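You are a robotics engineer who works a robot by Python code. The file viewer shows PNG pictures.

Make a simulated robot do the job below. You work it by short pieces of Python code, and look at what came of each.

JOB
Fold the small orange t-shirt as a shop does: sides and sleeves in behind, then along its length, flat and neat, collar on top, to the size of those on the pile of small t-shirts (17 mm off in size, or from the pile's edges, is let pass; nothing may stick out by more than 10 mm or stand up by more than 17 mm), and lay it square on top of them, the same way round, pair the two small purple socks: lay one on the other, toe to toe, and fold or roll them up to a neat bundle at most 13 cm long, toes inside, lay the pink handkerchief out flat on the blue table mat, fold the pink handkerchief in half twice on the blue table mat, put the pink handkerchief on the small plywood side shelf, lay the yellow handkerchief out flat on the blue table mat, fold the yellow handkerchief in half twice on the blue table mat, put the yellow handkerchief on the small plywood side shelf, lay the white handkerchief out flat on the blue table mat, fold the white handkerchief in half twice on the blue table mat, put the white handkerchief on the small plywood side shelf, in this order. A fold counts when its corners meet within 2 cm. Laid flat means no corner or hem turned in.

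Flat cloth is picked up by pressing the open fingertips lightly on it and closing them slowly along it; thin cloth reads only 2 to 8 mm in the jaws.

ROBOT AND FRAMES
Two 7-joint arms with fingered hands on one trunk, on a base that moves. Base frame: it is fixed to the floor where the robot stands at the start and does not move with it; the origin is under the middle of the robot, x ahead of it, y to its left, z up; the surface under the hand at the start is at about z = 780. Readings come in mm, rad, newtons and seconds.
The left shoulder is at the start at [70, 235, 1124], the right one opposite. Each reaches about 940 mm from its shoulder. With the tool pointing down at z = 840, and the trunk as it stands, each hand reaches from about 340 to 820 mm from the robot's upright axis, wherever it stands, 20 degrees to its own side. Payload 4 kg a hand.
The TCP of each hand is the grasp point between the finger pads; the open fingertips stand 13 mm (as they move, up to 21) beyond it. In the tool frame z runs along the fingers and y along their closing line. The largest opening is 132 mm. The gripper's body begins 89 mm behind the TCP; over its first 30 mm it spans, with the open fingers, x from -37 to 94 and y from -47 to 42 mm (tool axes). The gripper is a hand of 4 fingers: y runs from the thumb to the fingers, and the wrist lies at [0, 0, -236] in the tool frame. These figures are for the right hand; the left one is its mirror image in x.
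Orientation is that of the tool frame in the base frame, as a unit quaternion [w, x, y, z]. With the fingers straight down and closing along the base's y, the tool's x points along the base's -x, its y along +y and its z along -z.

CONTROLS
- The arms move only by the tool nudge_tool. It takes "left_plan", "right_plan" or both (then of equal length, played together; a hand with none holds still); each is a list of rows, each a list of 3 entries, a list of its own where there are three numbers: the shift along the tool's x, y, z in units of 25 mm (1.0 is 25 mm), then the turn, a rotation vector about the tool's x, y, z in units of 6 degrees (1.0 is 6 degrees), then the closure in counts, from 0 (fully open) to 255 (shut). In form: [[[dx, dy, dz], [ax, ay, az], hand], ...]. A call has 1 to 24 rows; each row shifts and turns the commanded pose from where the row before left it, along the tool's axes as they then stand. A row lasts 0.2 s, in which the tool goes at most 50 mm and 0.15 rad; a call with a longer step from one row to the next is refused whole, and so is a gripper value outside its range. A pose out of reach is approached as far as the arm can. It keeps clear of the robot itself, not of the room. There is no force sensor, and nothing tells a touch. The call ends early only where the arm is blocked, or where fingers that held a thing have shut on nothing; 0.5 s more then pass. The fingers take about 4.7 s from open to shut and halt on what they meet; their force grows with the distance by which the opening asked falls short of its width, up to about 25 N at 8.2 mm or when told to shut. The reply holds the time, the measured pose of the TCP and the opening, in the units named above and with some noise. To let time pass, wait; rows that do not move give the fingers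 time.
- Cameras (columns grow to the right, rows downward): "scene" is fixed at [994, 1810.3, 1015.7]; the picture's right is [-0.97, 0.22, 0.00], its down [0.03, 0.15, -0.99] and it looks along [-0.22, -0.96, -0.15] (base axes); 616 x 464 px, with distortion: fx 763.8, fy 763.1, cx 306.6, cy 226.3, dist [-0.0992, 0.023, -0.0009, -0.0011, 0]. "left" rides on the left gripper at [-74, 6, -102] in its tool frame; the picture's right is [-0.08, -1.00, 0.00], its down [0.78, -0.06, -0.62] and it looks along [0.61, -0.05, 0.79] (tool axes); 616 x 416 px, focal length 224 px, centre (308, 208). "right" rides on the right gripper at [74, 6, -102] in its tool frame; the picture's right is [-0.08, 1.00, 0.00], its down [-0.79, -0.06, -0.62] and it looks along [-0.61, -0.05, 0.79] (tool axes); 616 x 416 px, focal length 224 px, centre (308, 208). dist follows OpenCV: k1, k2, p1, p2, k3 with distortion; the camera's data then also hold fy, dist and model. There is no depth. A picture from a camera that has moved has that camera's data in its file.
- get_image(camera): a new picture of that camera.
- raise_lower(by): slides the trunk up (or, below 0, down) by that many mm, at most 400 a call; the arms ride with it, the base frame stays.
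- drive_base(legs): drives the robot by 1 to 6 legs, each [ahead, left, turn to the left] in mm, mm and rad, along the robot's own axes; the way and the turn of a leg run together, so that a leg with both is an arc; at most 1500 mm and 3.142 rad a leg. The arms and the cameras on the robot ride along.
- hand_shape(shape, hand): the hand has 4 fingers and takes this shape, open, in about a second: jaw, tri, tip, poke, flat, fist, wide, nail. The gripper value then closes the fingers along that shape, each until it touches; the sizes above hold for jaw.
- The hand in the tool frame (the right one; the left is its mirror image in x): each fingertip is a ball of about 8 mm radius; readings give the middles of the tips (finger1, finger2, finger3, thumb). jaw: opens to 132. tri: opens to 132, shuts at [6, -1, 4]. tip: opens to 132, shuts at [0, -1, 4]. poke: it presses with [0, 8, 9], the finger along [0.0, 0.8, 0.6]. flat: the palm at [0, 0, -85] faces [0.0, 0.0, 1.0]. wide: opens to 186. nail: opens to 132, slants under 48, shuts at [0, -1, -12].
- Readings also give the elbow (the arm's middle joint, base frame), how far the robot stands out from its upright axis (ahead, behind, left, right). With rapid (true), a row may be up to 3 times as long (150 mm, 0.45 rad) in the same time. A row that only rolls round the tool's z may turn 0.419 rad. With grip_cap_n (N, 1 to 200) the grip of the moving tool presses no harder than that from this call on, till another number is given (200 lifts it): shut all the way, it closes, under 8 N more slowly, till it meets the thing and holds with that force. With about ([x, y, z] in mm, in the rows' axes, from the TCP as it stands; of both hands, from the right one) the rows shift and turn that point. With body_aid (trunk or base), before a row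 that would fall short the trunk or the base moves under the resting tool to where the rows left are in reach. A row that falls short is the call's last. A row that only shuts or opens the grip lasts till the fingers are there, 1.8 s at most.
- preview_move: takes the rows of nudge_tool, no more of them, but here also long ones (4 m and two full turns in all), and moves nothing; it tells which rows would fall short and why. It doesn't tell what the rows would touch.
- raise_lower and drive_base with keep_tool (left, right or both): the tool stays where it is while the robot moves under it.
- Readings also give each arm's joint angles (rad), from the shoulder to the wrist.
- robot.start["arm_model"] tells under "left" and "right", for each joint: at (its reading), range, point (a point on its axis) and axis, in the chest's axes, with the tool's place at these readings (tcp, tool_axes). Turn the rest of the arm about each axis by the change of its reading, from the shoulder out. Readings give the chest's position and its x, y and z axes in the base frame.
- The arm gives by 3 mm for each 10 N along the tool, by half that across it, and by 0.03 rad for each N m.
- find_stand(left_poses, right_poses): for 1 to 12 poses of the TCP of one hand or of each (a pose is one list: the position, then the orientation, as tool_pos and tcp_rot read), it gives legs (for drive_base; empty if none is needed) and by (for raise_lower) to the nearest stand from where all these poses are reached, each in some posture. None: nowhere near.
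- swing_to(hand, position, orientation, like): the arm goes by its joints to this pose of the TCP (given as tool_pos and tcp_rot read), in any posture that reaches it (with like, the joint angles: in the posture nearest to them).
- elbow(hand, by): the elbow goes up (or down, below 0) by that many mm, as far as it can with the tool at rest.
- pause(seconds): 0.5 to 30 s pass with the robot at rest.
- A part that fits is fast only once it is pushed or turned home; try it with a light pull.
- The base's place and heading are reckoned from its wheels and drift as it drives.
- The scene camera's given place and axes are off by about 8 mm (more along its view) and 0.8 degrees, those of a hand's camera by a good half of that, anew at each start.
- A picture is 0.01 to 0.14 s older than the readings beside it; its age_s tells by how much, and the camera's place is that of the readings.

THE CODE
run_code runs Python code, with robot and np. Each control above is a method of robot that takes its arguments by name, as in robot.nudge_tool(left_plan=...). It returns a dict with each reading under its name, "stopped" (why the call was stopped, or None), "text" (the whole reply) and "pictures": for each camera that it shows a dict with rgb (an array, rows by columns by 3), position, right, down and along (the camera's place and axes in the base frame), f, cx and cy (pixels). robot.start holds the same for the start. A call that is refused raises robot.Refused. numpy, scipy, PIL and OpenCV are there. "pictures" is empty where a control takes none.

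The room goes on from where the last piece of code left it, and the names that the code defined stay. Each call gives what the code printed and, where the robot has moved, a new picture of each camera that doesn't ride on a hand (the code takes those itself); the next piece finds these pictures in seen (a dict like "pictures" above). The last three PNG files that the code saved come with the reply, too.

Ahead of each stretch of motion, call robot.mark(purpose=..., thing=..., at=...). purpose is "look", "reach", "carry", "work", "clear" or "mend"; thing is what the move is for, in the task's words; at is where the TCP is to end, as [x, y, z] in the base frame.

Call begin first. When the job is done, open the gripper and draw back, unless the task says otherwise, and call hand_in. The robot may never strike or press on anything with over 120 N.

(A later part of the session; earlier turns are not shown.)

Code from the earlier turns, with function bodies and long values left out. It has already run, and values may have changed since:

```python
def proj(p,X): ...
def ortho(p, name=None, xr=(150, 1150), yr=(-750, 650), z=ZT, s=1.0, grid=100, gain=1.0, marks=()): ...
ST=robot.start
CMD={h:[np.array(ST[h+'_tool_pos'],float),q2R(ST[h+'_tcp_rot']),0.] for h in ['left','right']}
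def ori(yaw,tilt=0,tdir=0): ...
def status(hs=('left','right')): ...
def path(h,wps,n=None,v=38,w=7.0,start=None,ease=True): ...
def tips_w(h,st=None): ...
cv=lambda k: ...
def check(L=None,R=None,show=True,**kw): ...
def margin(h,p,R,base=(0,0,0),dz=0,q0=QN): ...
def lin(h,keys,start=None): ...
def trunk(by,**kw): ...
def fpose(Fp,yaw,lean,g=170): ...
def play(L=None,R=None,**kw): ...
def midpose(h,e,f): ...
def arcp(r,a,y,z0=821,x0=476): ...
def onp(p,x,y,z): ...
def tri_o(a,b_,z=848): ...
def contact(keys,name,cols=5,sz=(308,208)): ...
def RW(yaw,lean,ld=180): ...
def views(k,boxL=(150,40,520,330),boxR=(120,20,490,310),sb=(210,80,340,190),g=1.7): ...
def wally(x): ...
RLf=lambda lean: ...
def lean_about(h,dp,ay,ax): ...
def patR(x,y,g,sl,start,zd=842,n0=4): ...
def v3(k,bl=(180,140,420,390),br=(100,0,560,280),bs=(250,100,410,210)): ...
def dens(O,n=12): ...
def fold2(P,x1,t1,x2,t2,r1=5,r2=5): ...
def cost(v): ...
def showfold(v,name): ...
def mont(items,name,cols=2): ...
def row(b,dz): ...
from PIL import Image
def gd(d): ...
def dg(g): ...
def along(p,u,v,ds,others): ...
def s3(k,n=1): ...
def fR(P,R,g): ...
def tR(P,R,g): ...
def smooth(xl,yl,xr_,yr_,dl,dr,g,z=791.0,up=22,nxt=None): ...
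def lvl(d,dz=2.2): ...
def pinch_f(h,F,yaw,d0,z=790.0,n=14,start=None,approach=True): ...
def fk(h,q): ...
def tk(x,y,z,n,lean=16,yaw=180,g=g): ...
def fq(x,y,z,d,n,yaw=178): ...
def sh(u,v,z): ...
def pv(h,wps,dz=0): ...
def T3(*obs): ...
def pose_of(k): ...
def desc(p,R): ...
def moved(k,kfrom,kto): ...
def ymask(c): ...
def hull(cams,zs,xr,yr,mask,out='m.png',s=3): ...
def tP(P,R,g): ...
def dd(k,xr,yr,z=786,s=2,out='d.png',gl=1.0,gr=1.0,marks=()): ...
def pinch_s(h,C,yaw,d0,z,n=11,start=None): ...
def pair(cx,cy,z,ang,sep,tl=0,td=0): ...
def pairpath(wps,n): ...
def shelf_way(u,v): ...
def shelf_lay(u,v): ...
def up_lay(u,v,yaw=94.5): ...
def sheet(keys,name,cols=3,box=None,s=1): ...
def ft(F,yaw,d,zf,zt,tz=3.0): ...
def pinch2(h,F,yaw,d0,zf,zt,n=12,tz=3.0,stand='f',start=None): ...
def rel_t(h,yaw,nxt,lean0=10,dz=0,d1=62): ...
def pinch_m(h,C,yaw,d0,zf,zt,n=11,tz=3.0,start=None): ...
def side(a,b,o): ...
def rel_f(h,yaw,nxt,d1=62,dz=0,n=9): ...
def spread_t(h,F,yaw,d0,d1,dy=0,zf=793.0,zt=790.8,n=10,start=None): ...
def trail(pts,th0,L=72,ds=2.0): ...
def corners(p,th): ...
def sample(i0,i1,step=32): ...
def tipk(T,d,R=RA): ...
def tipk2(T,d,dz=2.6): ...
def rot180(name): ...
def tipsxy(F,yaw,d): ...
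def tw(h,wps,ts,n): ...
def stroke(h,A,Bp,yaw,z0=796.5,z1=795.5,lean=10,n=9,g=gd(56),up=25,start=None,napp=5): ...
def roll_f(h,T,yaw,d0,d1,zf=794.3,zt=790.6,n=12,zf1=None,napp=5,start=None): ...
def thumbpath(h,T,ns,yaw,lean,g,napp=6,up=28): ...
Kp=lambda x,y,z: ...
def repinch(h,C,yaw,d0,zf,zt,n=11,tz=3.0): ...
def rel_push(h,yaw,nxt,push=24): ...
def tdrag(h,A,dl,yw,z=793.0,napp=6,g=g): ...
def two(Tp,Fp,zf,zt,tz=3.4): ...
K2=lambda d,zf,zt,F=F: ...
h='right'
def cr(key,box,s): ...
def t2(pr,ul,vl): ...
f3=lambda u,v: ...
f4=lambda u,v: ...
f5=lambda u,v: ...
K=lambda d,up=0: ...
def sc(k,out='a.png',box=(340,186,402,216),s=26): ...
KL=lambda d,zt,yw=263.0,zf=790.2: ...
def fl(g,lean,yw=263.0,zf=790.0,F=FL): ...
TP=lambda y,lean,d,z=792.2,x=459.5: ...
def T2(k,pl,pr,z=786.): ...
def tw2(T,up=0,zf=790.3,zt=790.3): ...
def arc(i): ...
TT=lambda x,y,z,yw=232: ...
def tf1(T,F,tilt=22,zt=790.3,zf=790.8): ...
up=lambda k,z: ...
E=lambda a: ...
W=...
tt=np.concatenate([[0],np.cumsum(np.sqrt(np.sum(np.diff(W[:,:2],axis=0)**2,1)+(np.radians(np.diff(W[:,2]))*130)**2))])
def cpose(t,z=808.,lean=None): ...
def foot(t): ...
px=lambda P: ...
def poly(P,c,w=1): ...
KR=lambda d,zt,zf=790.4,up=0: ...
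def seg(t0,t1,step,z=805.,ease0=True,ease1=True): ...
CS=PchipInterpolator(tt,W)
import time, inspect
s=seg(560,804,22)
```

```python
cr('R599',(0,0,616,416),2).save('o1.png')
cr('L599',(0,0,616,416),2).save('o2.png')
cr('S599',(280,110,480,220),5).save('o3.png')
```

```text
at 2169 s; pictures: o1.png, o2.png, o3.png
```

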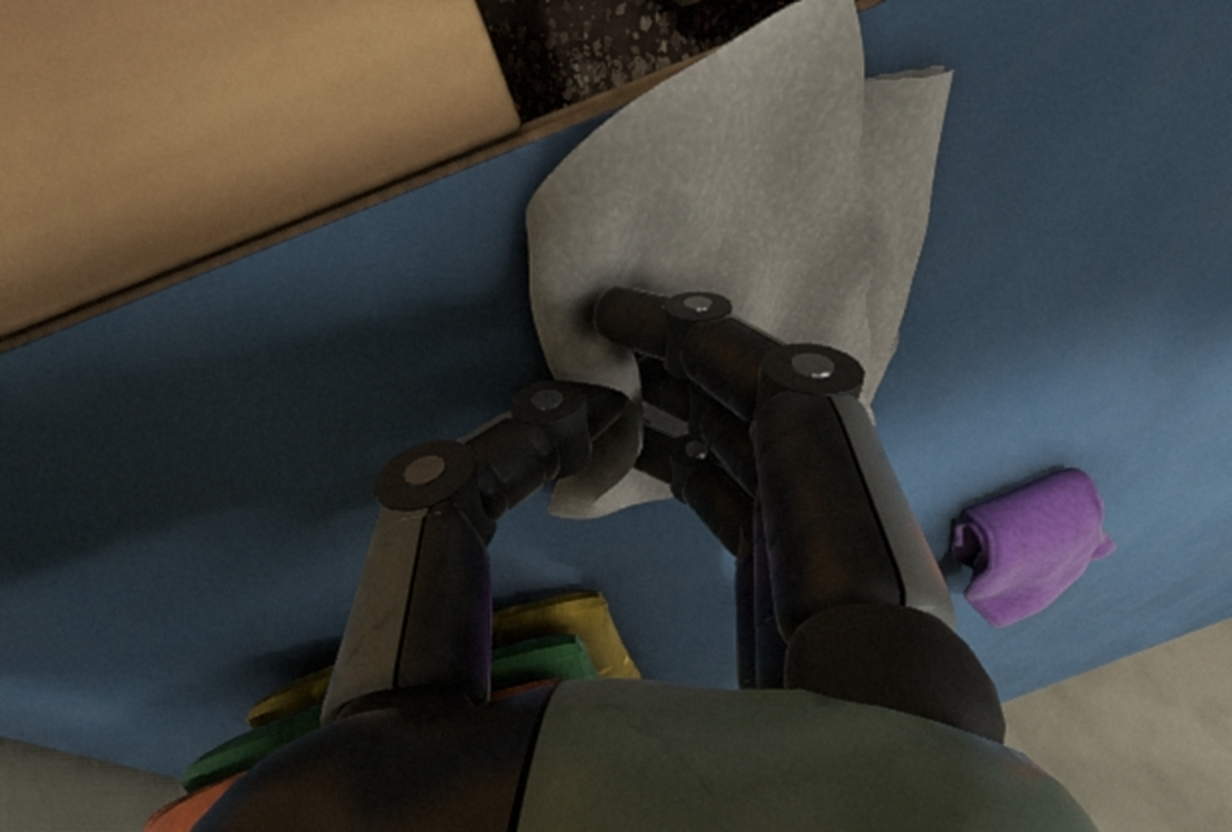

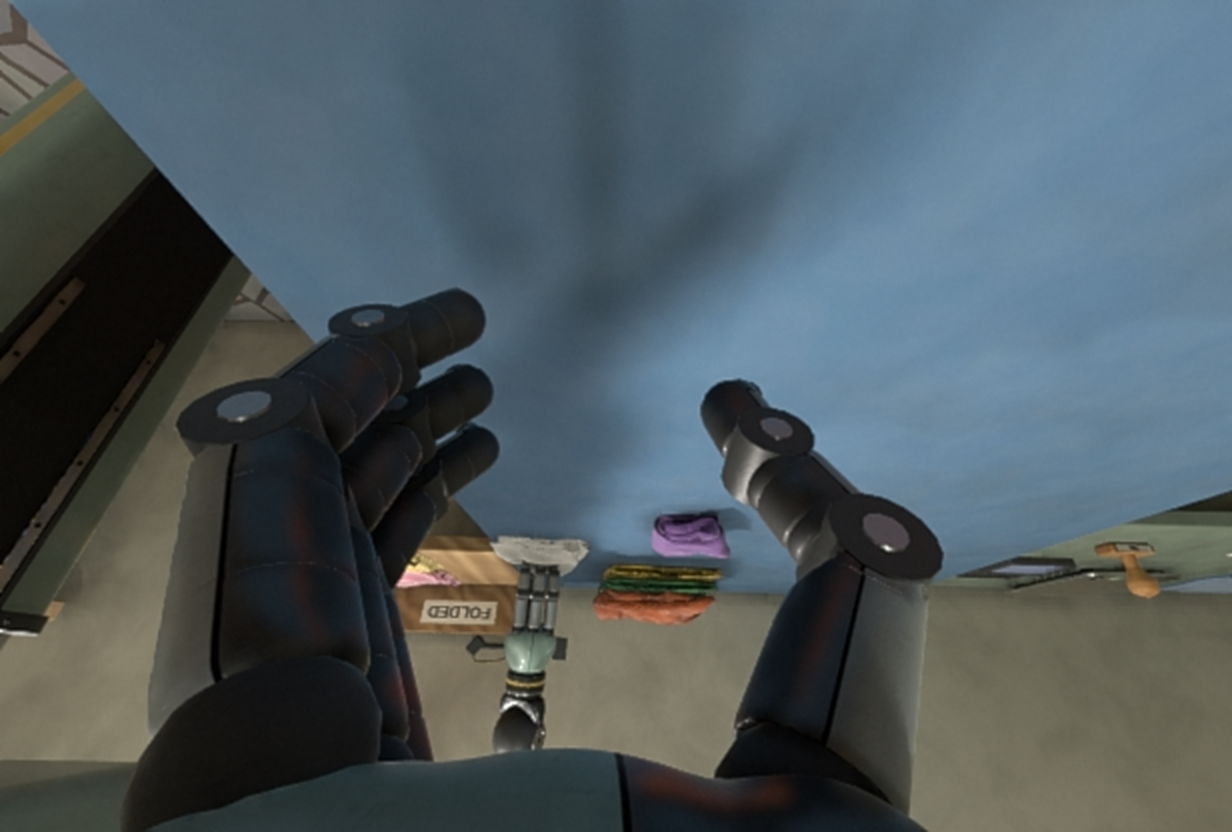

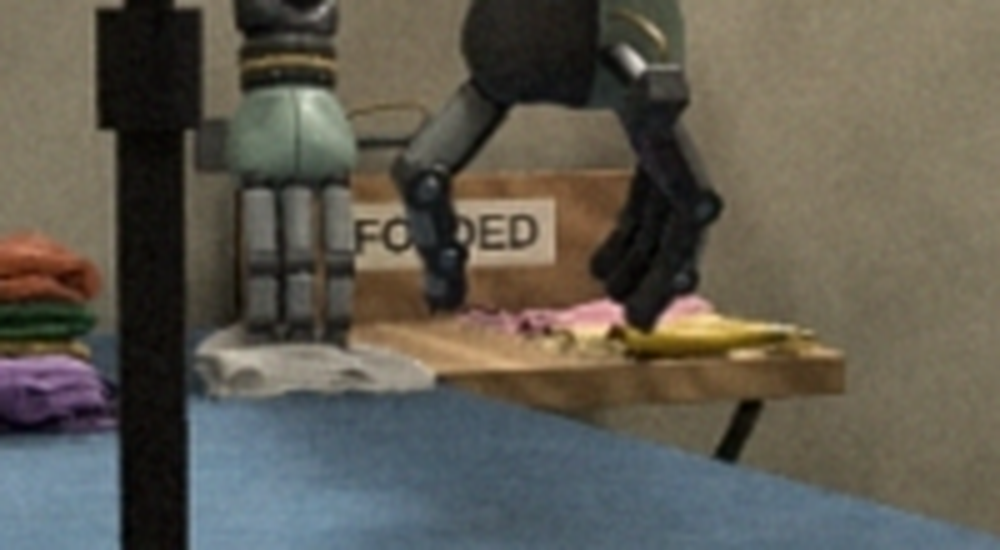

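```python
print(sh(0,0,0),sh(0,300,0),sh(300,0,0),sh(69,205,0))
for t in (804,840,881,915,949,980,1007,1035,1059,1099):
    p,R,_=cpose(t,805); yw=CS(t)[2]+180
    hd=yw+12
    c=p[:2]+103*E(hd)+54*E(hd+90); b=p[:2]+74*E(hd)+75*E(hd+90)
    print(t,np.round(p),round(yw),'C',np.round(c),'B',np.round(b))
```

```text
[ 287.  -369.5    0. ] [ 310.6 -668.6    0. ] [ -12.1 -393.1    0. ] [ 234.3 -579.3    0. ]
804 [ 359. -371.  805.] 80 C [ 301. -270.] B [ 281. -300.]
840 [ 345. -403.  805.] 74 C [ 298. -297.] B [ 275. -324.]
881 [ 324. -435.  805.] 65 C [ 295. -323.] B [ 267. -346.]
915 [ 302. -459.  805.] 58 C [ 287. -344.] B [ 257. -364.]
949 [ 279. -482.  805.] 54 C [ 272. -366.] B [ 241. -384.]
980 [ 260. -506.  805.] 57 C [ 247. -391.] B [ 217. -410.]
1007 [ 247. -526.  805.] 62 C [ 224. -412.] B [ 196. -434.]
1035 [ 241. -543.  805.] 71 C [ 201. -434.] B [ 176. -460.]
1059 [ 241. -556.  805.] 80 C [ 184. -455.] B [ 164. -485.]
1099 [ 248. -572.  805.] 96 C [ 165. -490.] B [ 154. -524.]
at 2169 s; pictures: none, as the robot has not moved
```

```python
W2=np.array([(359,-371,80),(352,-415,78),(337,-455,70),(312,-490,62),(282,-520,61),(257,-546,69),(243,-566,83),(240,-577,98)],float)
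t2=np.concatenate([[0],np.cumsum(np.hypot(np.linalg.norm(np.diff(W2[:,:2],axis=0),axis=1),np.diff(W2[:,2])*1.5))])
from scipy.interpolate import CubicSpline
CS2=CubicSpline(t2,W2,bc_type='natural')
def cp2(t,z=805.):
    x,y,yw=CS2(t); lean=float(np.interp(y,[-560,-420],[-2,12])); return (np.array([x,y,z]),ori(yw,lean,yw),255)
def seg2(t0,t1,step,z=806.):
    n=int((t1-t0)/step)+2; wt=np.ones(n); wt[0]=0.5; wt[-1]=0.35; wt[-2]=0.7
    return [cp2(t,z) for t in t0+np.cumsum(wt)/wt.sum()*(t1-t0)]
print(t2)
s=seg2(0,t2[4],20)
robot.mark(purpose='carry',thing='white handkerchief',at=[float(v) for v in s[-1][0]])
play(R=s,quiet=True)
status(('right',)); s3('600')
ortho(cv('R600'),'o1.png',z=790,xr=(100,500),yr=(-700,-200),s=2,grid=50)
cr('R600',(0,0,616,416),2).save('o2.png')
```

```text
[  0.   44.7  89.  133.7 176.1 214.1 246.4 271.6]
right pos [ 281.3 -519.5  802.3] err [-0.7  0.5 -3.7] rot err deg [ 0.7 -0.   0. ] w 1.8 g 255 
   q [1.344, 1.897, -1.738, 2.011, -1.157, -0.056, 0.627] elbow [1.9, -547.0, 1224.9] 
   tips [[22.7, 4.9, 3.3], [-0.4, 12.7, 5.9], [-22.9, 6.0, 3.2], [-0.4, -5.2, 1.1]]
t 2172.0 base [-7.7, 25.6, 0.033] chest [8.1, 26.9, 1212.3] stopped None
at 2172 s; pictures: scene, o1.png, o2.png
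```

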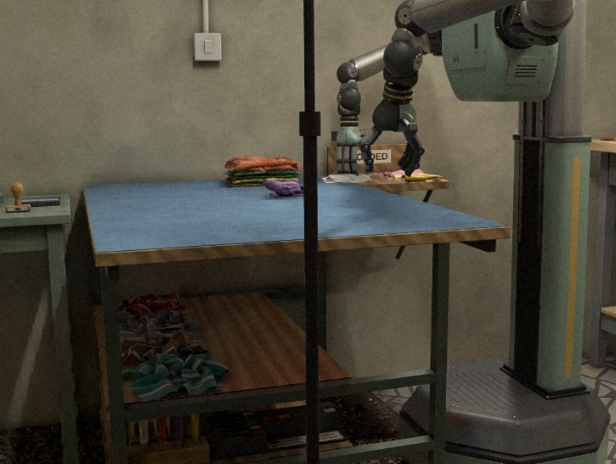

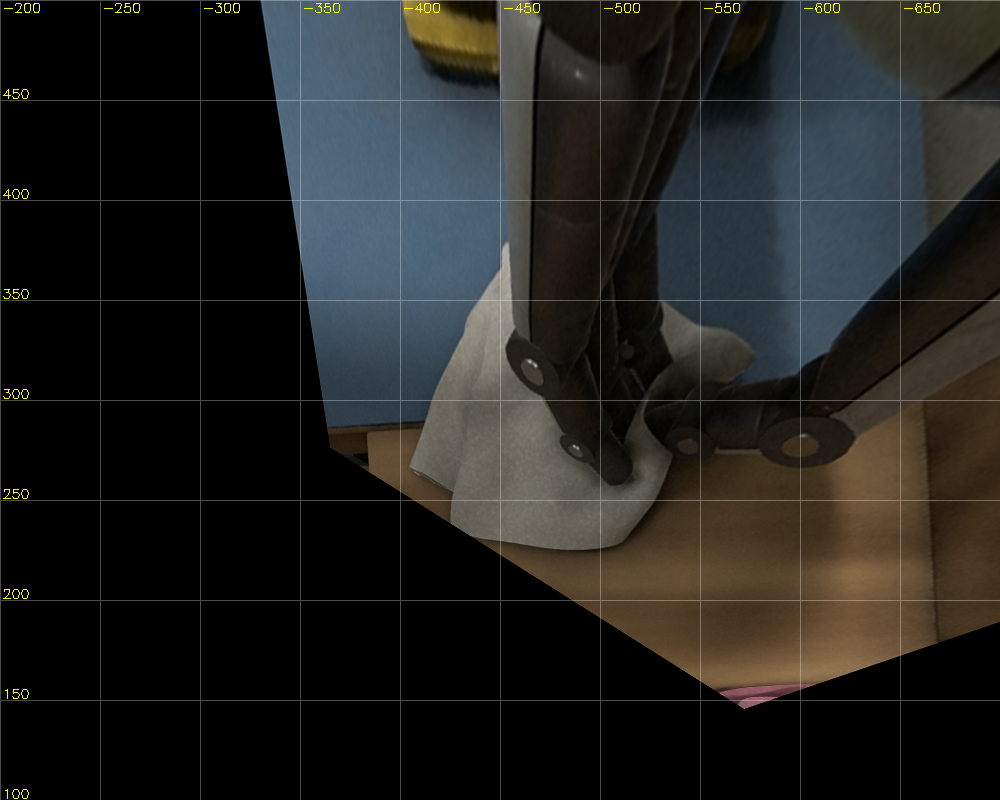

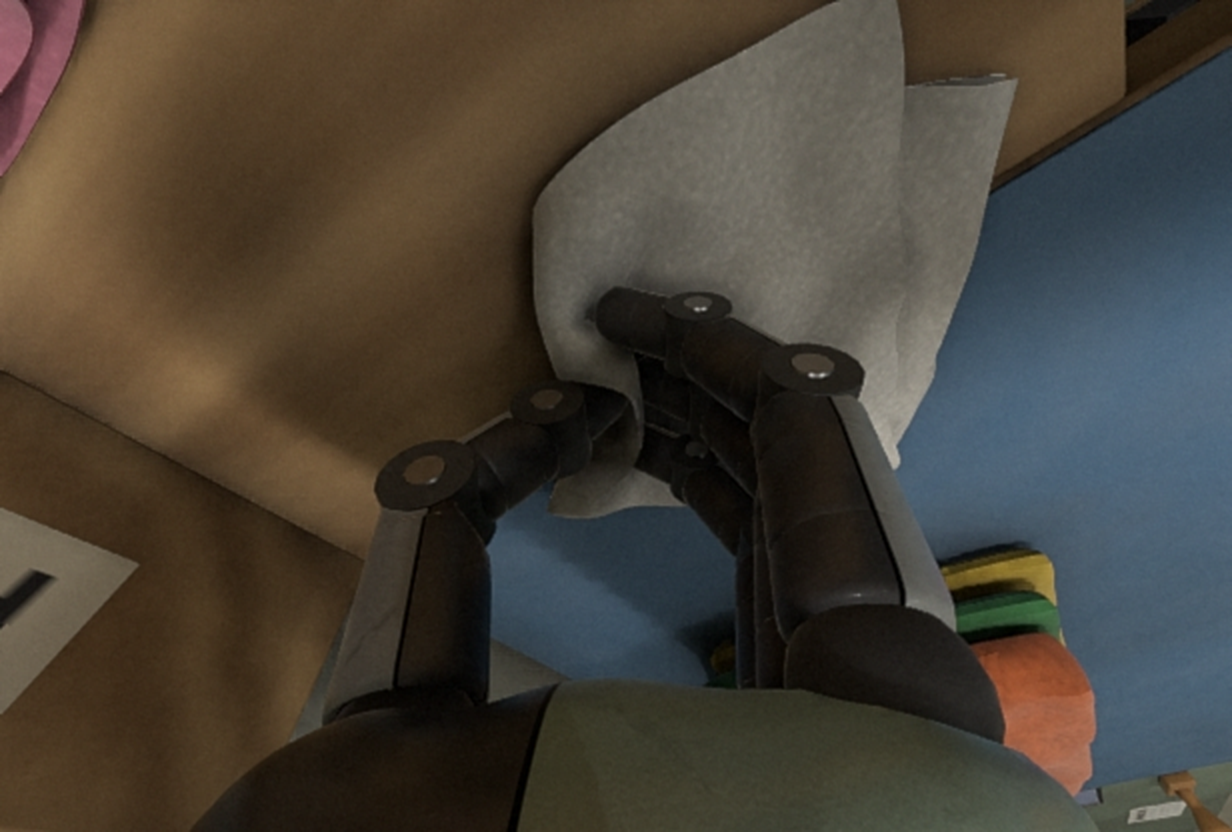

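```python
s=seg2(t2[4],t2[-1],13,z=807.)
robot.mark(purpose='carry',thing='white handkerchief',at=[float(v) for v in s[-1][0]])
play(R=s,quiet=True)
status(('right',)); s3('601')
ortho(cv('R601'),'o1.png',z=788,xr=(50,400),yr=(-720,-320),s=2.5,grid=50)
cr('R601',(0,0,616,416),2).save('o2.png')
cr('S601',(280,110,480,220),5).save('o3.png')
```

```text
right pos [ 239.5 -577.2  803.2] err [-0.5 -0.2 -3.8] rot err deg [ 0.5 -0.3 -0.2] w 1.8 g 255 
   q [1.299, 2.002, -1.737, 1.95, -1.121, -0.068, -0.176] elbow [-31.9, -538.0, 1237.0] 
   tips [[22.7, 4.9, 3.3], [-0.4, 12.7, 5.9], [-23.2, 4.3, 2.2], [-0.4, -5.2, 1.1]]
t 2174.3 base [-7.8, 25.6, 0.033] chest [7.9, 26.5, 1211.4] stopped None
at 2174 s; pictures: scene, o1.png, o2.png, o3.png
```

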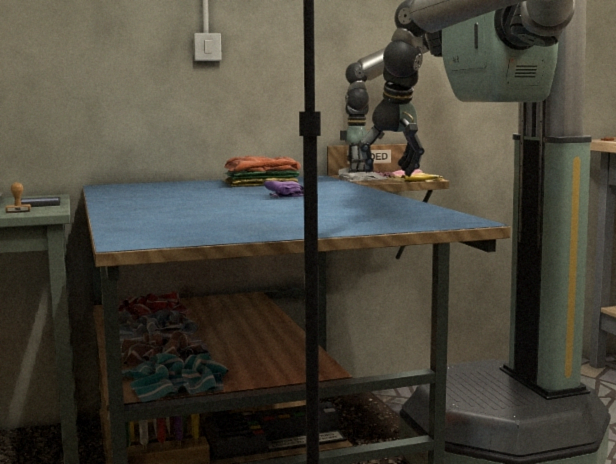

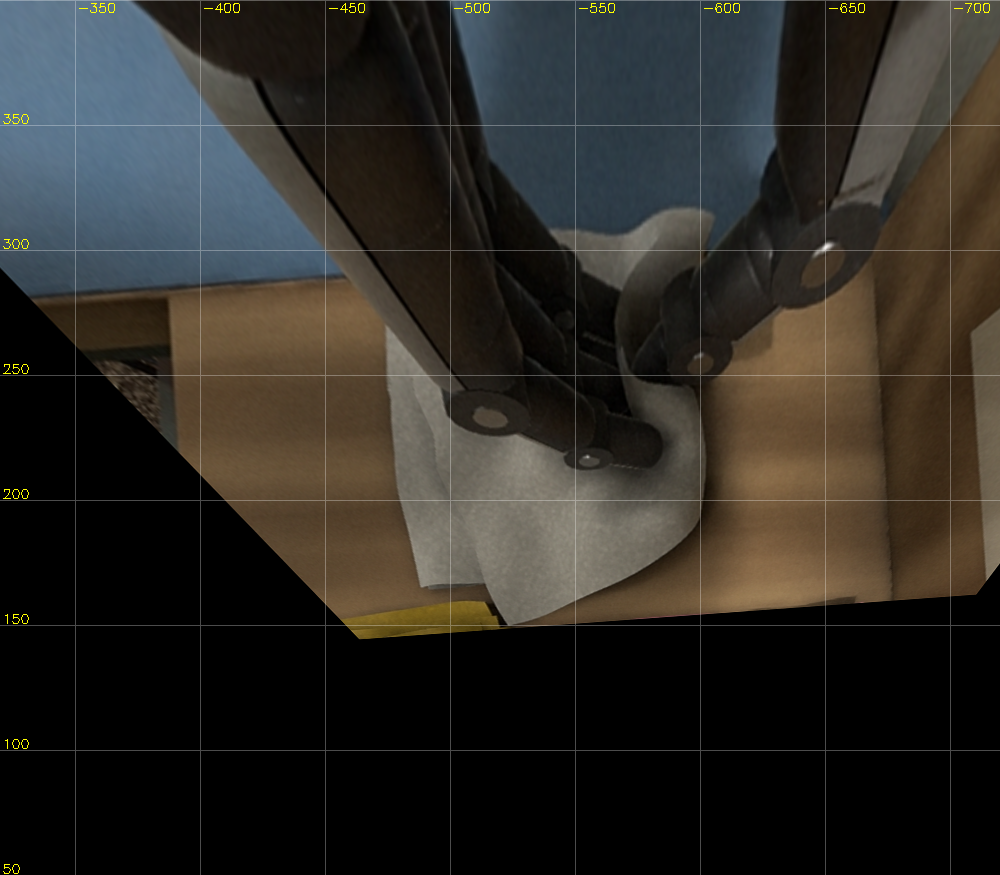

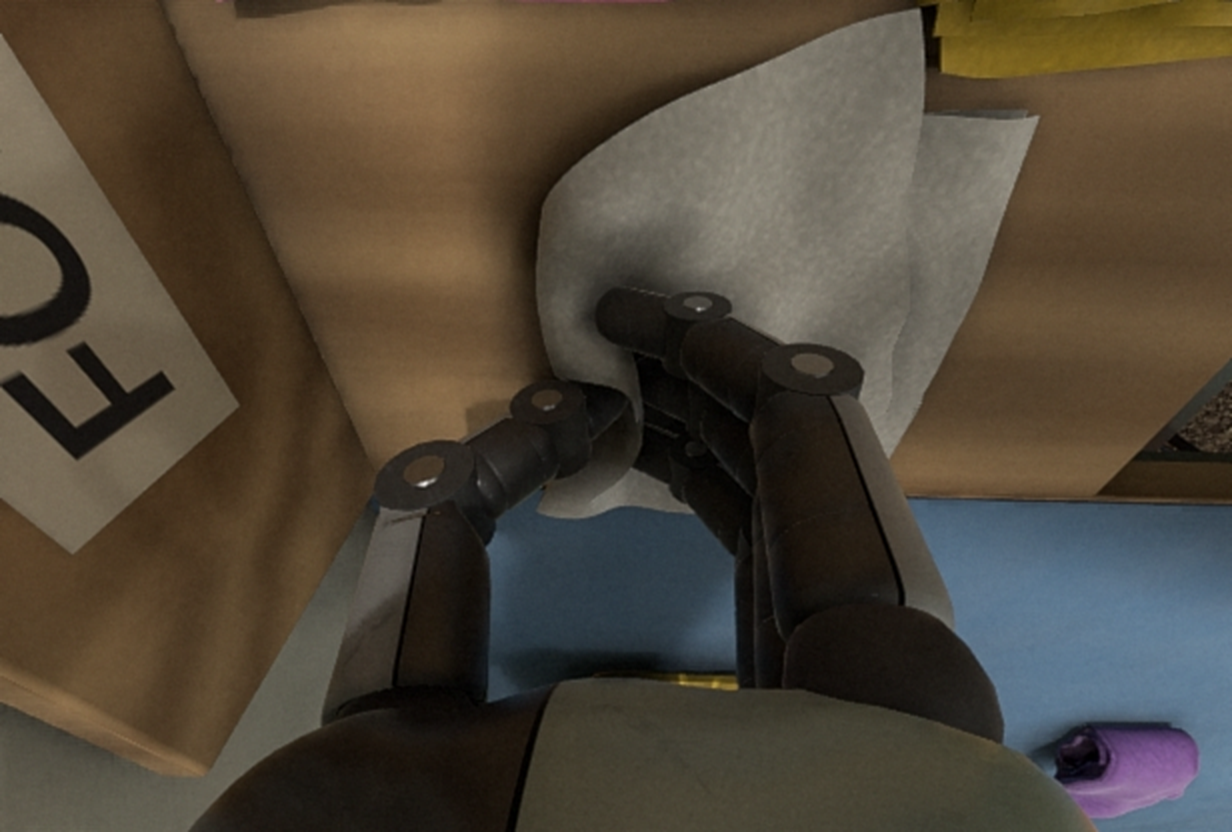

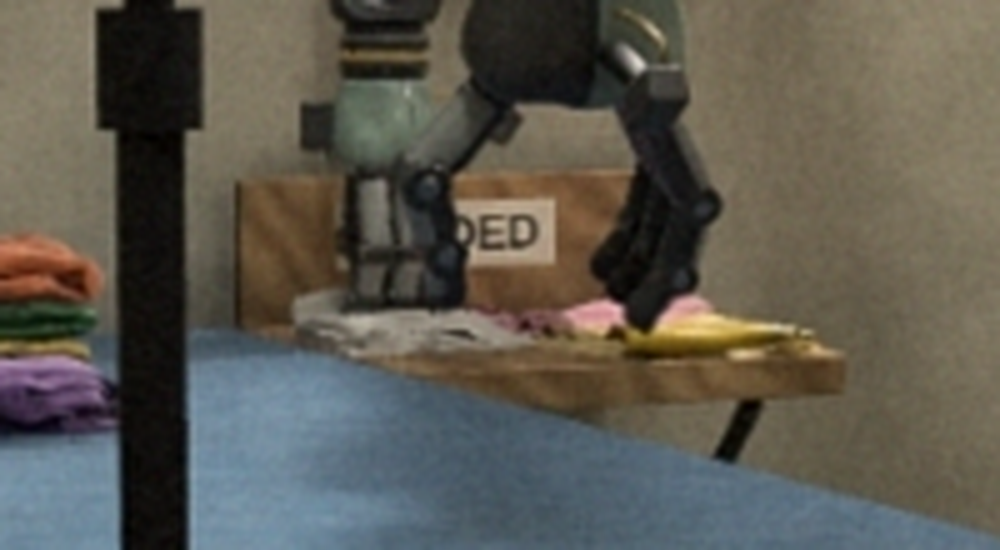

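```python
P,R,_=CMD[h]; F=P+R.apply([0,8.3,5.0])+[0,0,-1]
keys=[fpose(F,98,-3,gd(30))+(3,),fpose(F,98,-4,gd(50))+(4,),fpose(F+[0,0,4],98,-4,gd(56))+(2,)]
s=lin(h,keys)
s+=path(h,[(keys[-1][0]+[0,3,32],ori(98,-4,98),gd(56)),(np.array([232,-568,880]),ori(96,-2,96),gd(60))],n=6,start=keys[-1][:3])
for a in s: print(np.round(a[0]),round(a[2]))
robot.mark(purpose='clear',thing='white handkerchief',at=[float(v) for v in s[-1][0]])
play(R=s,quiet=True)
status(('right',)); s3('602')
ortho(cv('R602'),'o1.png',z=788,xr=(50,400),yr=(-720,-320),s=2.5,grid=50)
cr('R602',(0,0,616,416),2).save('o2.png')
cr('S602',(280,110,480,220),5).save('o3.png')
```

```text
[ 240. -579.  806.] 247
[ 241. -581.  806.] 240
[ 241. -583.  805.] 232
[ 241. -586.  805.] 222
[ 242. -588.  804.] 212
[ 242. -591.  804.] 203
[ 242. -593.  804.] 193
[ 243. -595.  806.] 187
[ 243. -596.  808.] 182
[ 243. -596.  815.] 182
[ 243. -595.  830.] 182
[ 242. -592.  845.] 174
[ 239. -583.  861.] 174
[ 234. -573.  874.] 174
[ 232. -568.  880.] 174
right pos [ 230.5 -568.   875.9] err [-1.5  0.  -4.1] rot err deg [ 0.2 -0.3  0.2] w 41.6 g 173.86363636363637 
   q [1.127, 2.108, -1.436, 2.077, -1.225, 0.042, -0.077] elbow [-53.0, -524.9, 1279.2] 
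   tips [[22.6, 29.0, 5.0], [-0.1, 28.8, 4.9], [-22.7, 29.4, 5.4], [-0.3, -30.9, 3.6]]
t 2177.7 base [-7.8, 25.6, 0.033] chest [7.8, 26.6, 1211.6] stopped None
at 2178 s; pictures: scene, o1.png, o2.png, o3.png
```

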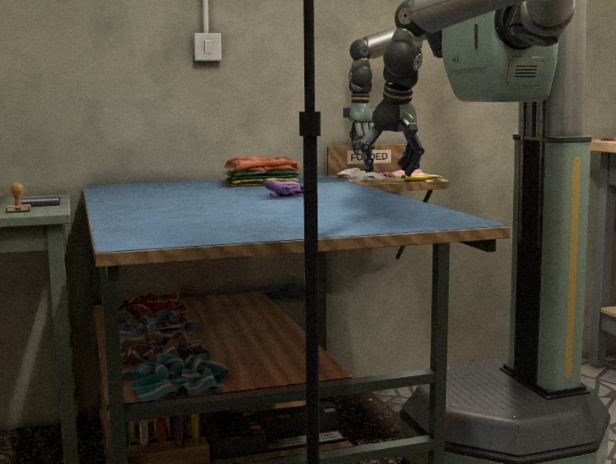

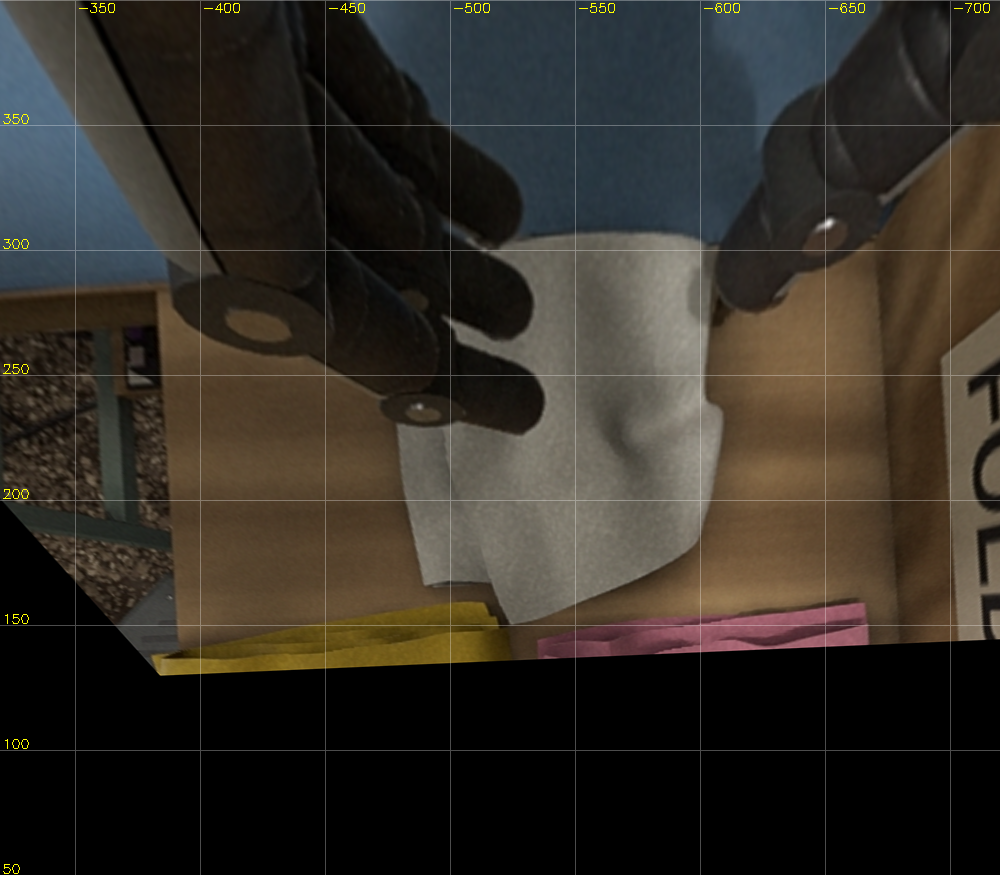

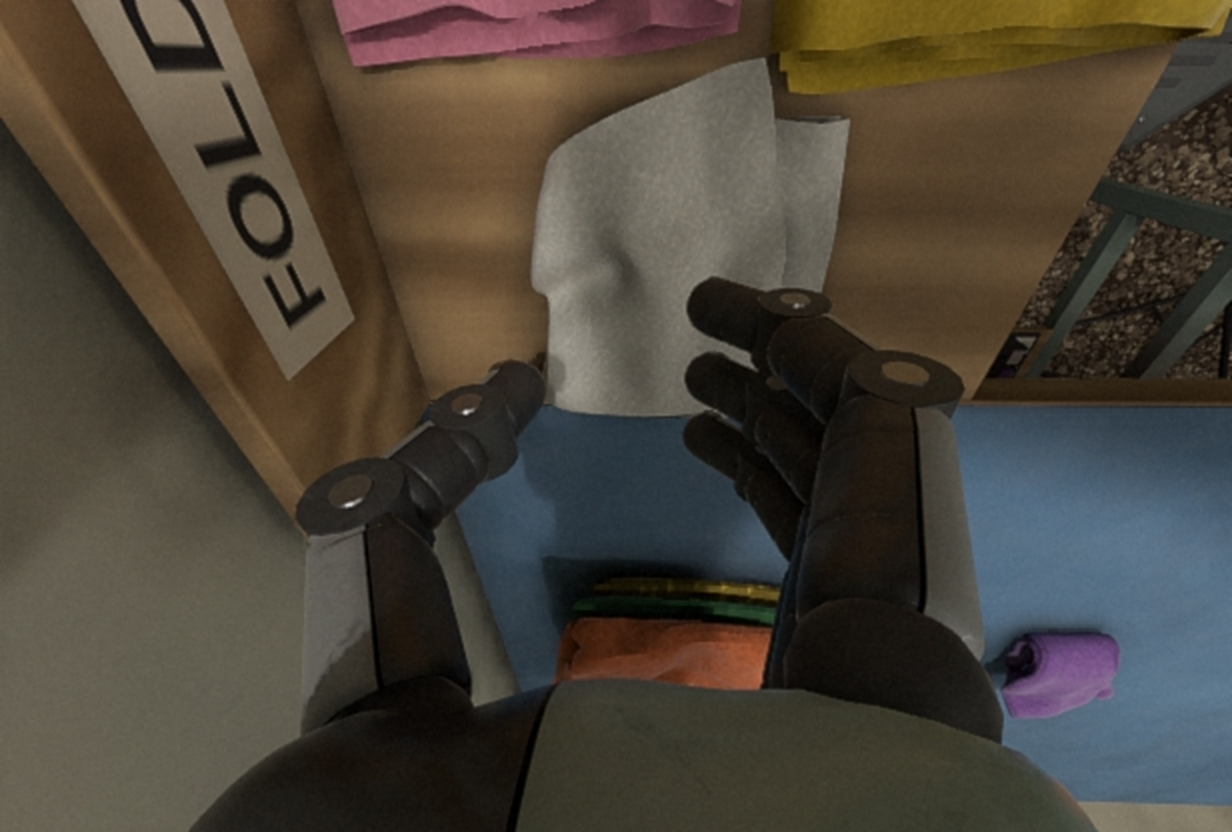

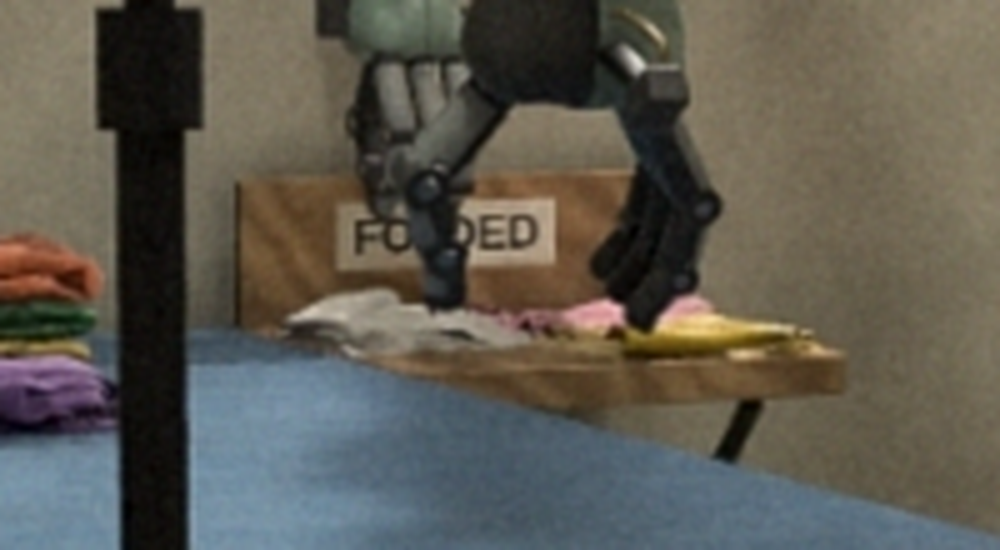

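```python
s3('603',8)
ortho(cv('R603'),'o1.png',z=790,xr=(120,340),yr=(-660,-440),s=4.5,grid=20,gain=1.4)
im=cr('R603',(240,10,440,220),5); Image.fromarray(np.clip(np.array(im)*1.5,0,255).astype(np.uint8)).save('o2.png')
a=cr('S603',(325,155,415,195),12); b=cr('L603',(195,255,285,295),12).rotate(180)
o=Image.new('RGB',(1080,960)); o.paste(a,(0,0)); o.paste(b,(0,480)); o.save('o3.png')
print(cv('R603')['position'])
```

```text
[ 153.7 -567.9  983.3]
at 2178 s; pictures: o1.png, o2.png, o3.png
```

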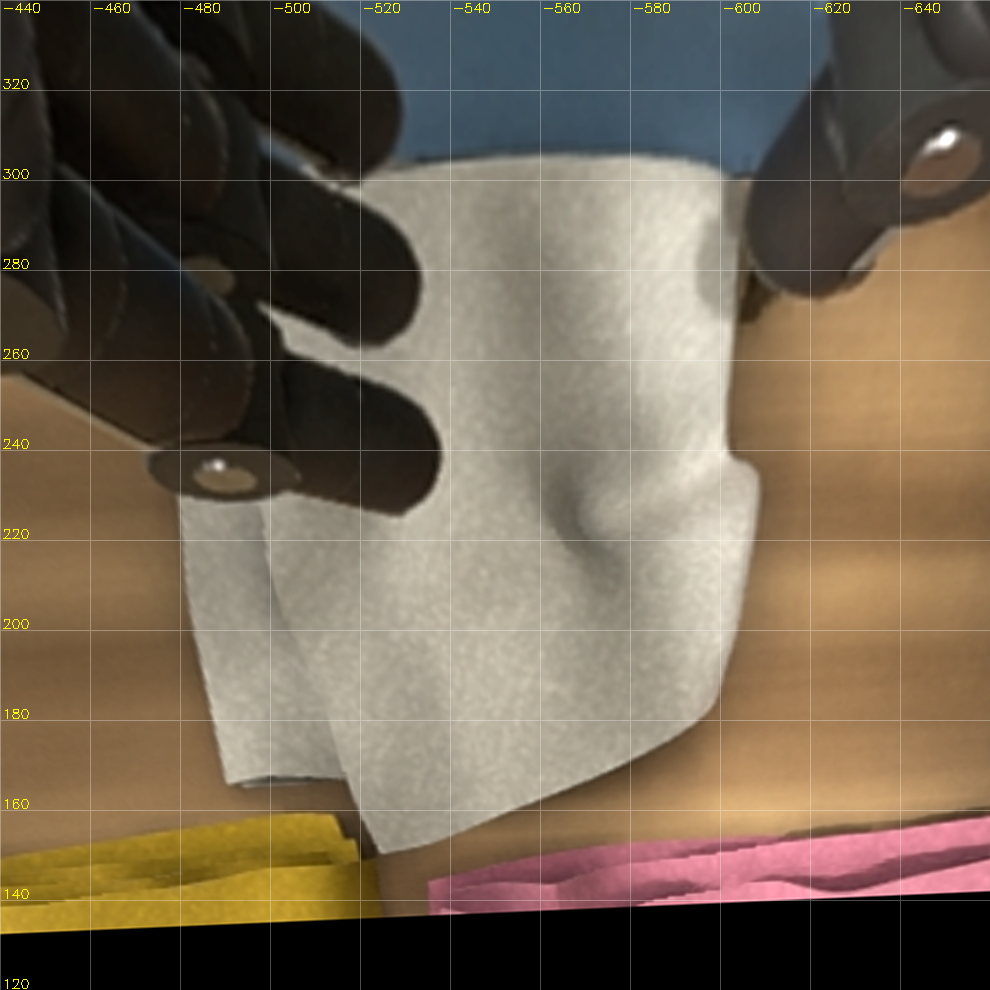

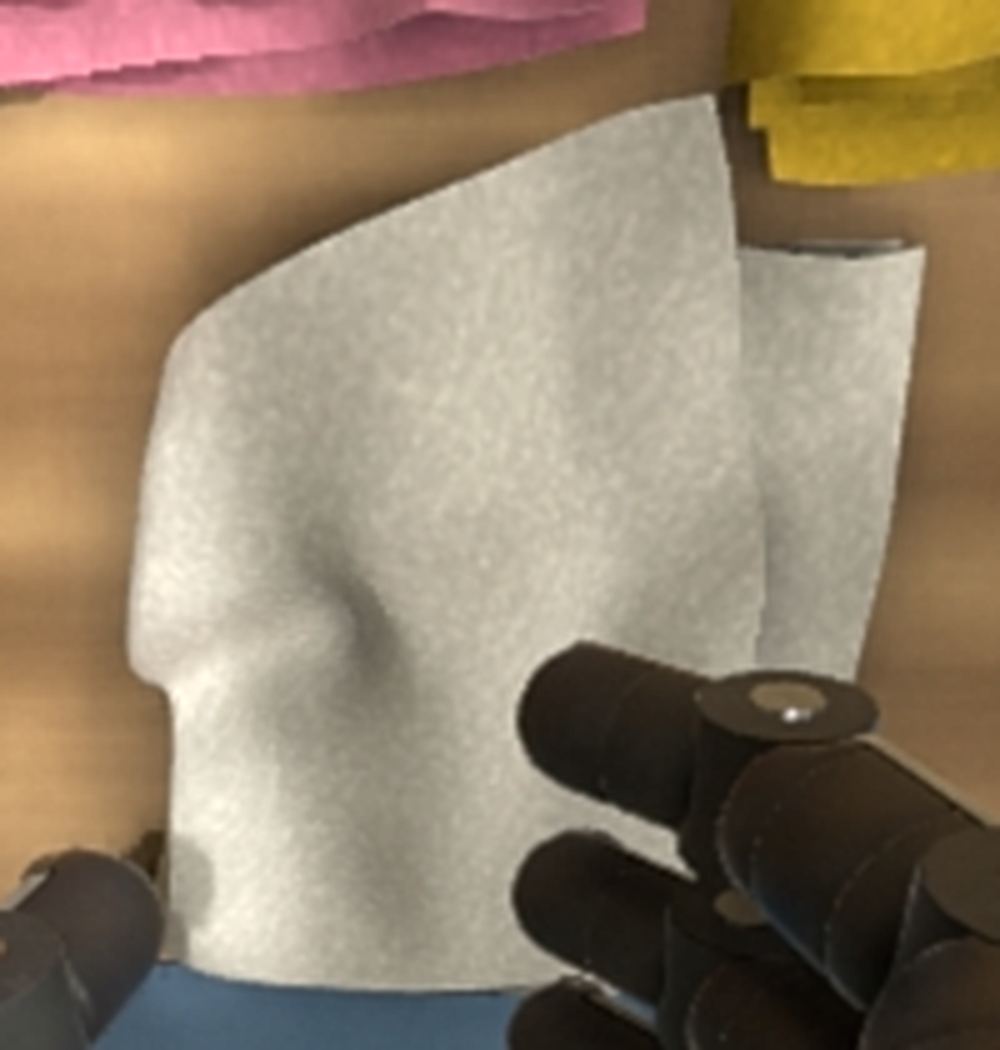

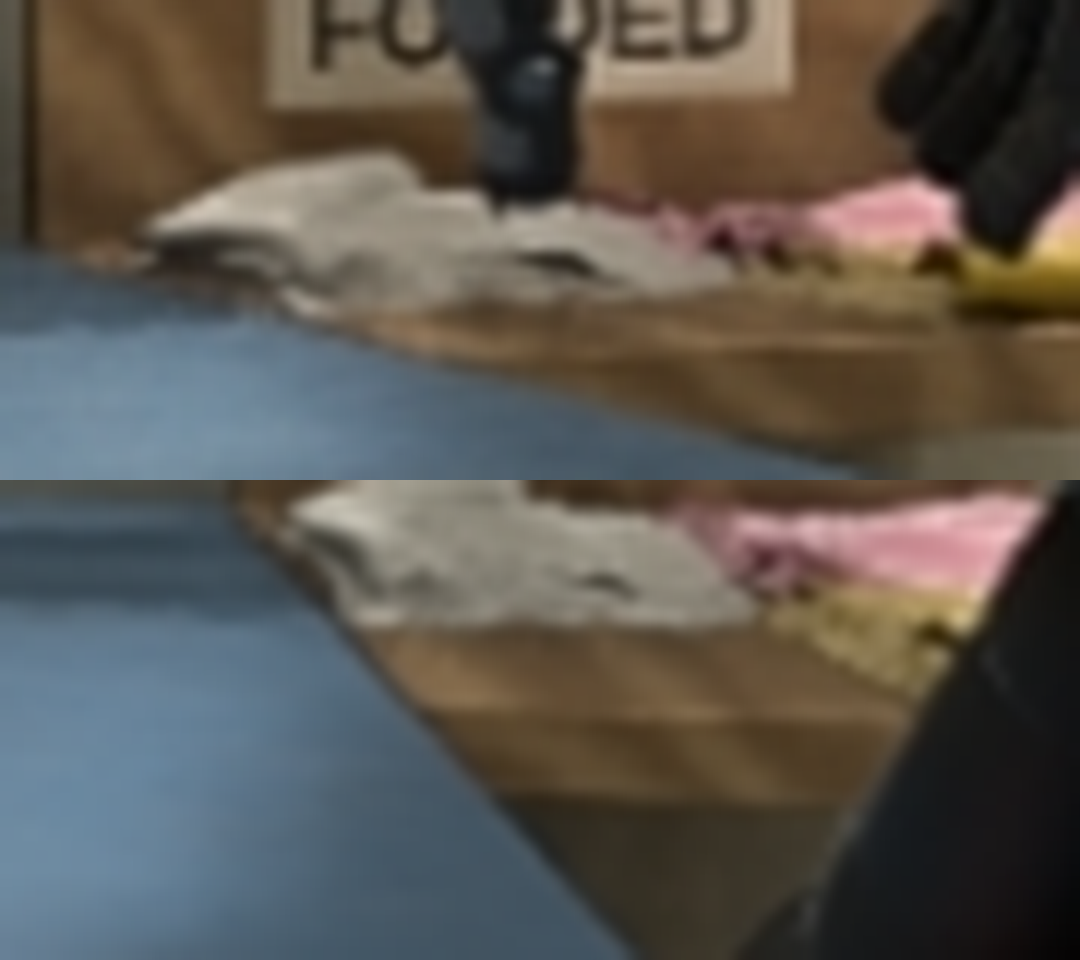

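```python
c=cv('R603'); C0=np.array(c['position']); S_=cv('S603'); L_=cv('L603')
for nm,xy in (('peak',(238,-600)),('xcorner',(300,-601)),('mid+',(270,-601)),('-x end',(183,-598)),('mid-',(210,-604)),('B',(151,-525)),('C',(166,-491)),('Bhem',(215,-499))):
    P0=np.array([*xy,790.])
    for z in (783,795,807,819):
        P=C0+(P0-C0)*(C0[2]-z)/(C0[2]-790)
        u=proj(S_,P); v=proj(L_,P)
        print(nm,z,np.round(P[:2]),'scene crop',np.round((u-[325,155])*12),'left crop',np.round([1080,960]-(v-[195,255])*12))
```

```text
peak 783 [ 241. -601.] scene crop [347. 257.] left crop [460. 555.]
peak 795 [ 236. -599.] scene crop [367. 214.] left crop [481. 521.]
peak 807 [ 231. -597.] scene crop [387. 171.] left crop [504. 486.]
peak 819 [ 225. -595.] scene crop [407. 127.] left crop [526. 451.]
xcorner 783 [ 305. -602.] scene crop [123. 265.] left crop [276. 548.]
xcorner 795 [ 296. -600.] scene crop [156. 221.] left crop [307. 514.]
xcorner 807 [ 287. -598.] scene crop [190. 177.] left crop [338. 480.]
xcorner 819 [ 278. -596.] scene crop [223. 133.] left crop [371. 445.]
mid+ 783 [ 274. -602.] scene crop [231. 261.] left crop [364. 551.]
mid+ 795 [ 267. -600.] scene crop [258. 217.] left crop [391. 517.]
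mid+ 807 [ 260. -598.] scene crop [285. 174.] left crop [418. 483.]
mid+ 819 [ 253. -596.] scene crop [312. 130.] left crop [446. 447.]
-x end 783 [ 184. -599.] scene crop [545. 251.] left crop [625. 563.]
-x end 795 [ 182. -597.] scene crop [553. 209.] left crop [638. 528.]
-x end 807 [ 180. -595.] scene crop [562. 166.] left crop [652. 493.]
-x end 819 [ 179. -593.] scene crop [570. 123.] left crop [665. 457.]
mid- 783 [ 212. -605.] scene crop [442. 253.] left crop [541. 556.]
mid- 795 [ 209. -603.] scene crop [457. 210.] left crop [558. 522.]
mid- 807 [ 205. -601.] scene crop [471. 167.] left crop [576. 487.]
mid- 819 [ 202. -599.] scene crop [486. 124.] left crop [594. 452.]
B 783 [ 151. -523.] scene crop [750. 272.] left crop [780. 612.]
B 795 [ 151. -526.] scene crop [746. 227.] left crop [786. 572.]
B 807 [ 151. -529.] scene crop [742. 182.] left crop [791. 532.]
B 819 [ 151. -531.] scene crop [739. 137.] left crop [797. 491.]
C 783 [ 166. -488.] scene crop [740. 286.] left crop [760. 634.]
C 795 [ 166. -493.] scene crop [736. 239.] left crop [767. 591.]
C 807 [ 165. -498.] scene crop [733. 193.] left crop [774. 548.]
C 819 [ 164. -503.] scene crop [730. 147.] left crop [781. 505.]
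Bhem 783 [ 217. -497.] scene crop [549. 289.] left crop [591. 622.]
Bhem 795 [ 213. -501.] scene crop [557. 242.] left crop [608. 580.]
Bhem 807 [ 210. -505.] scene crop [566. 196.] left crop [624. 538.]
Bhem 819 [ 206. -509.] scene crop [574. 149.] left crop [641. 496.]
at 2178 s; pictures: none, as the robot has not moved
```

```python
k0=tf1((197,-586),(263,-584),18,zt=832,zf=834)
print(np.round(k0[0]),k0[1].apply([0,0,-236]),k0[1].apply([0,1,0]),k0[2])
s=path(h,[(np.array([230,-578,872]),ori(50,4,270),gd(66)),k0])
for a in s: print(np.round(a[0]),np.round(a[0]+a[1].apply([0,0,-236])), np.round(min((a[0]+a[1].apply(q))[1] for q in [(-40,-58,-55),(-40,58,-55),(-40,-47,-100),(-40,45,-100),(0,-62,-50)])))
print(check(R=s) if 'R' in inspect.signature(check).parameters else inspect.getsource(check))
print(margin(h,k0[0],k0[1],q0=ST['right_joint angles']) if True else '')
```

```text
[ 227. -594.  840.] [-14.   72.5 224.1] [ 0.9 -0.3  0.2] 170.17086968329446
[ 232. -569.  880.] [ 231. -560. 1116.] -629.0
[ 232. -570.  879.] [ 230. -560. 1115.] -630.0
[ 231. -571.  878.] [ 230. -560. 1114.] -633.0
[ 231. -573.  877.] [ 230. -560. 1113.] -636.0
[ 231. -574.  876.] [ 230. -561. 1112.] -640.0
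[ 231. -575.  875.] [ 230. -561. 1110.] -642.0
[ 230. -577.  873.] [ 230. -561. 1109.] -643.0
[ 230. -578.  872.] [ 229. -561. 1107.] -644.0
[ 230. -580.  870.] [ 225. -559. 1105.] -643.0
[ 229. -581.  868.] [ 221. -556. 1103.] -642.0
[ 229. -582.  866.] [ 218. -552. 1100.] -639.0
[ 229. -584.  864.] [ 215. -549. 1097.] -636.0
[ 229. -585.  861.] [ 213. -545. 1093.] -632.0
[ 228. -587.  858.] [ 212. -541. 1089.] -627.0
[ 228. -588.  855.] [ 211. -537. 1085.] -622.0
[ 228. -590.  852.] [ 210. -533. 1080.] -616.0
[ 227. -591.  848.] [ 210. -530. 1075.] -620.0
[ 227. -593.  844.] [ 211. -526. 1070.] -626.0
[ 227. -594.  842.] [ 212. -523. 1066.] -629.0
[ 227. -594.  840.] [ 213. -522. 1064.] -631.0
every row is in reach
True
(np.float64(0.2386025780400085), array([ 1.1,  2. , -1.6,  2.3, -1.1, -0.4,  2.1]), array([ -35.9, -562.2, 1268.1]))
at 2178 s; pictures: scene
```

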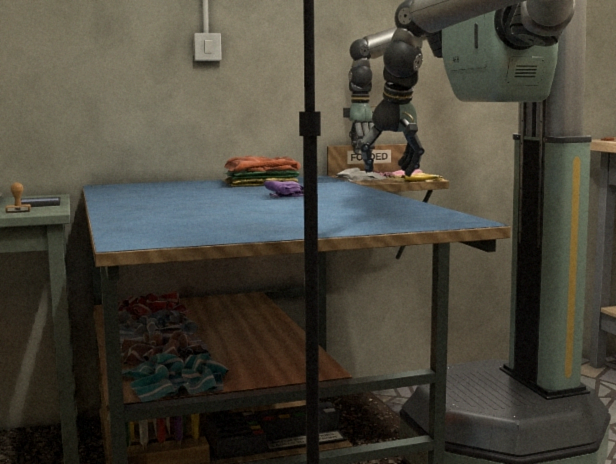

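```python
robot.mark(purpose='mend',thing='white handkerchief',at=[float(v) for v in k0[0]])
play(R=s,quiet=True)
status(('right',)); print(tips_w(h)); s3('604',3)
ortho(cv('R604'),'o1.png',z=790,xr=(120,340),yr=(-660,-440),s=4.5,grid=20,gain=1.4)
im=cr('R604',(0,0,616,416),2); Image.fromarray(np.clip(np.array(im)*1.3,0,255).astype(np.uint8)).save('o2.png')
print(cv('R604')['position'])
```

```text
right pos [ 225.8 -593.6  835.9] err [-0.8  0.7 -4.4] rot err deg [ 0.5 -0.3 -0.2] w 43.8 g 170.17086968329446 
   q [1.189, 2.107, -1.656, 2.175, -1.063, -0.38, 1.969] elbow [-58.1, -525.0, 1264.9] 
   tips [[23.5, 30.6, 5.4], [0.0, 30.0, 5.3], [-22.8, 29.5, 4.6], [0.6, -32.3, 3.9]]
t 2182.2 base [-7.8, 25.6, 0.033] chest [7.5, 26.8, 1212.2] stopped None
[[ 262.8 -583.1  829.4]
 [ 254.4 -604.2  835.6]
 [ 246.2 -624.5  842.1]
 [ 195.9 -584.5  827. ]]
[ 247.  -494.5  919.3]
at 2182 s; pictures: scene, o1.png, o2.png
```

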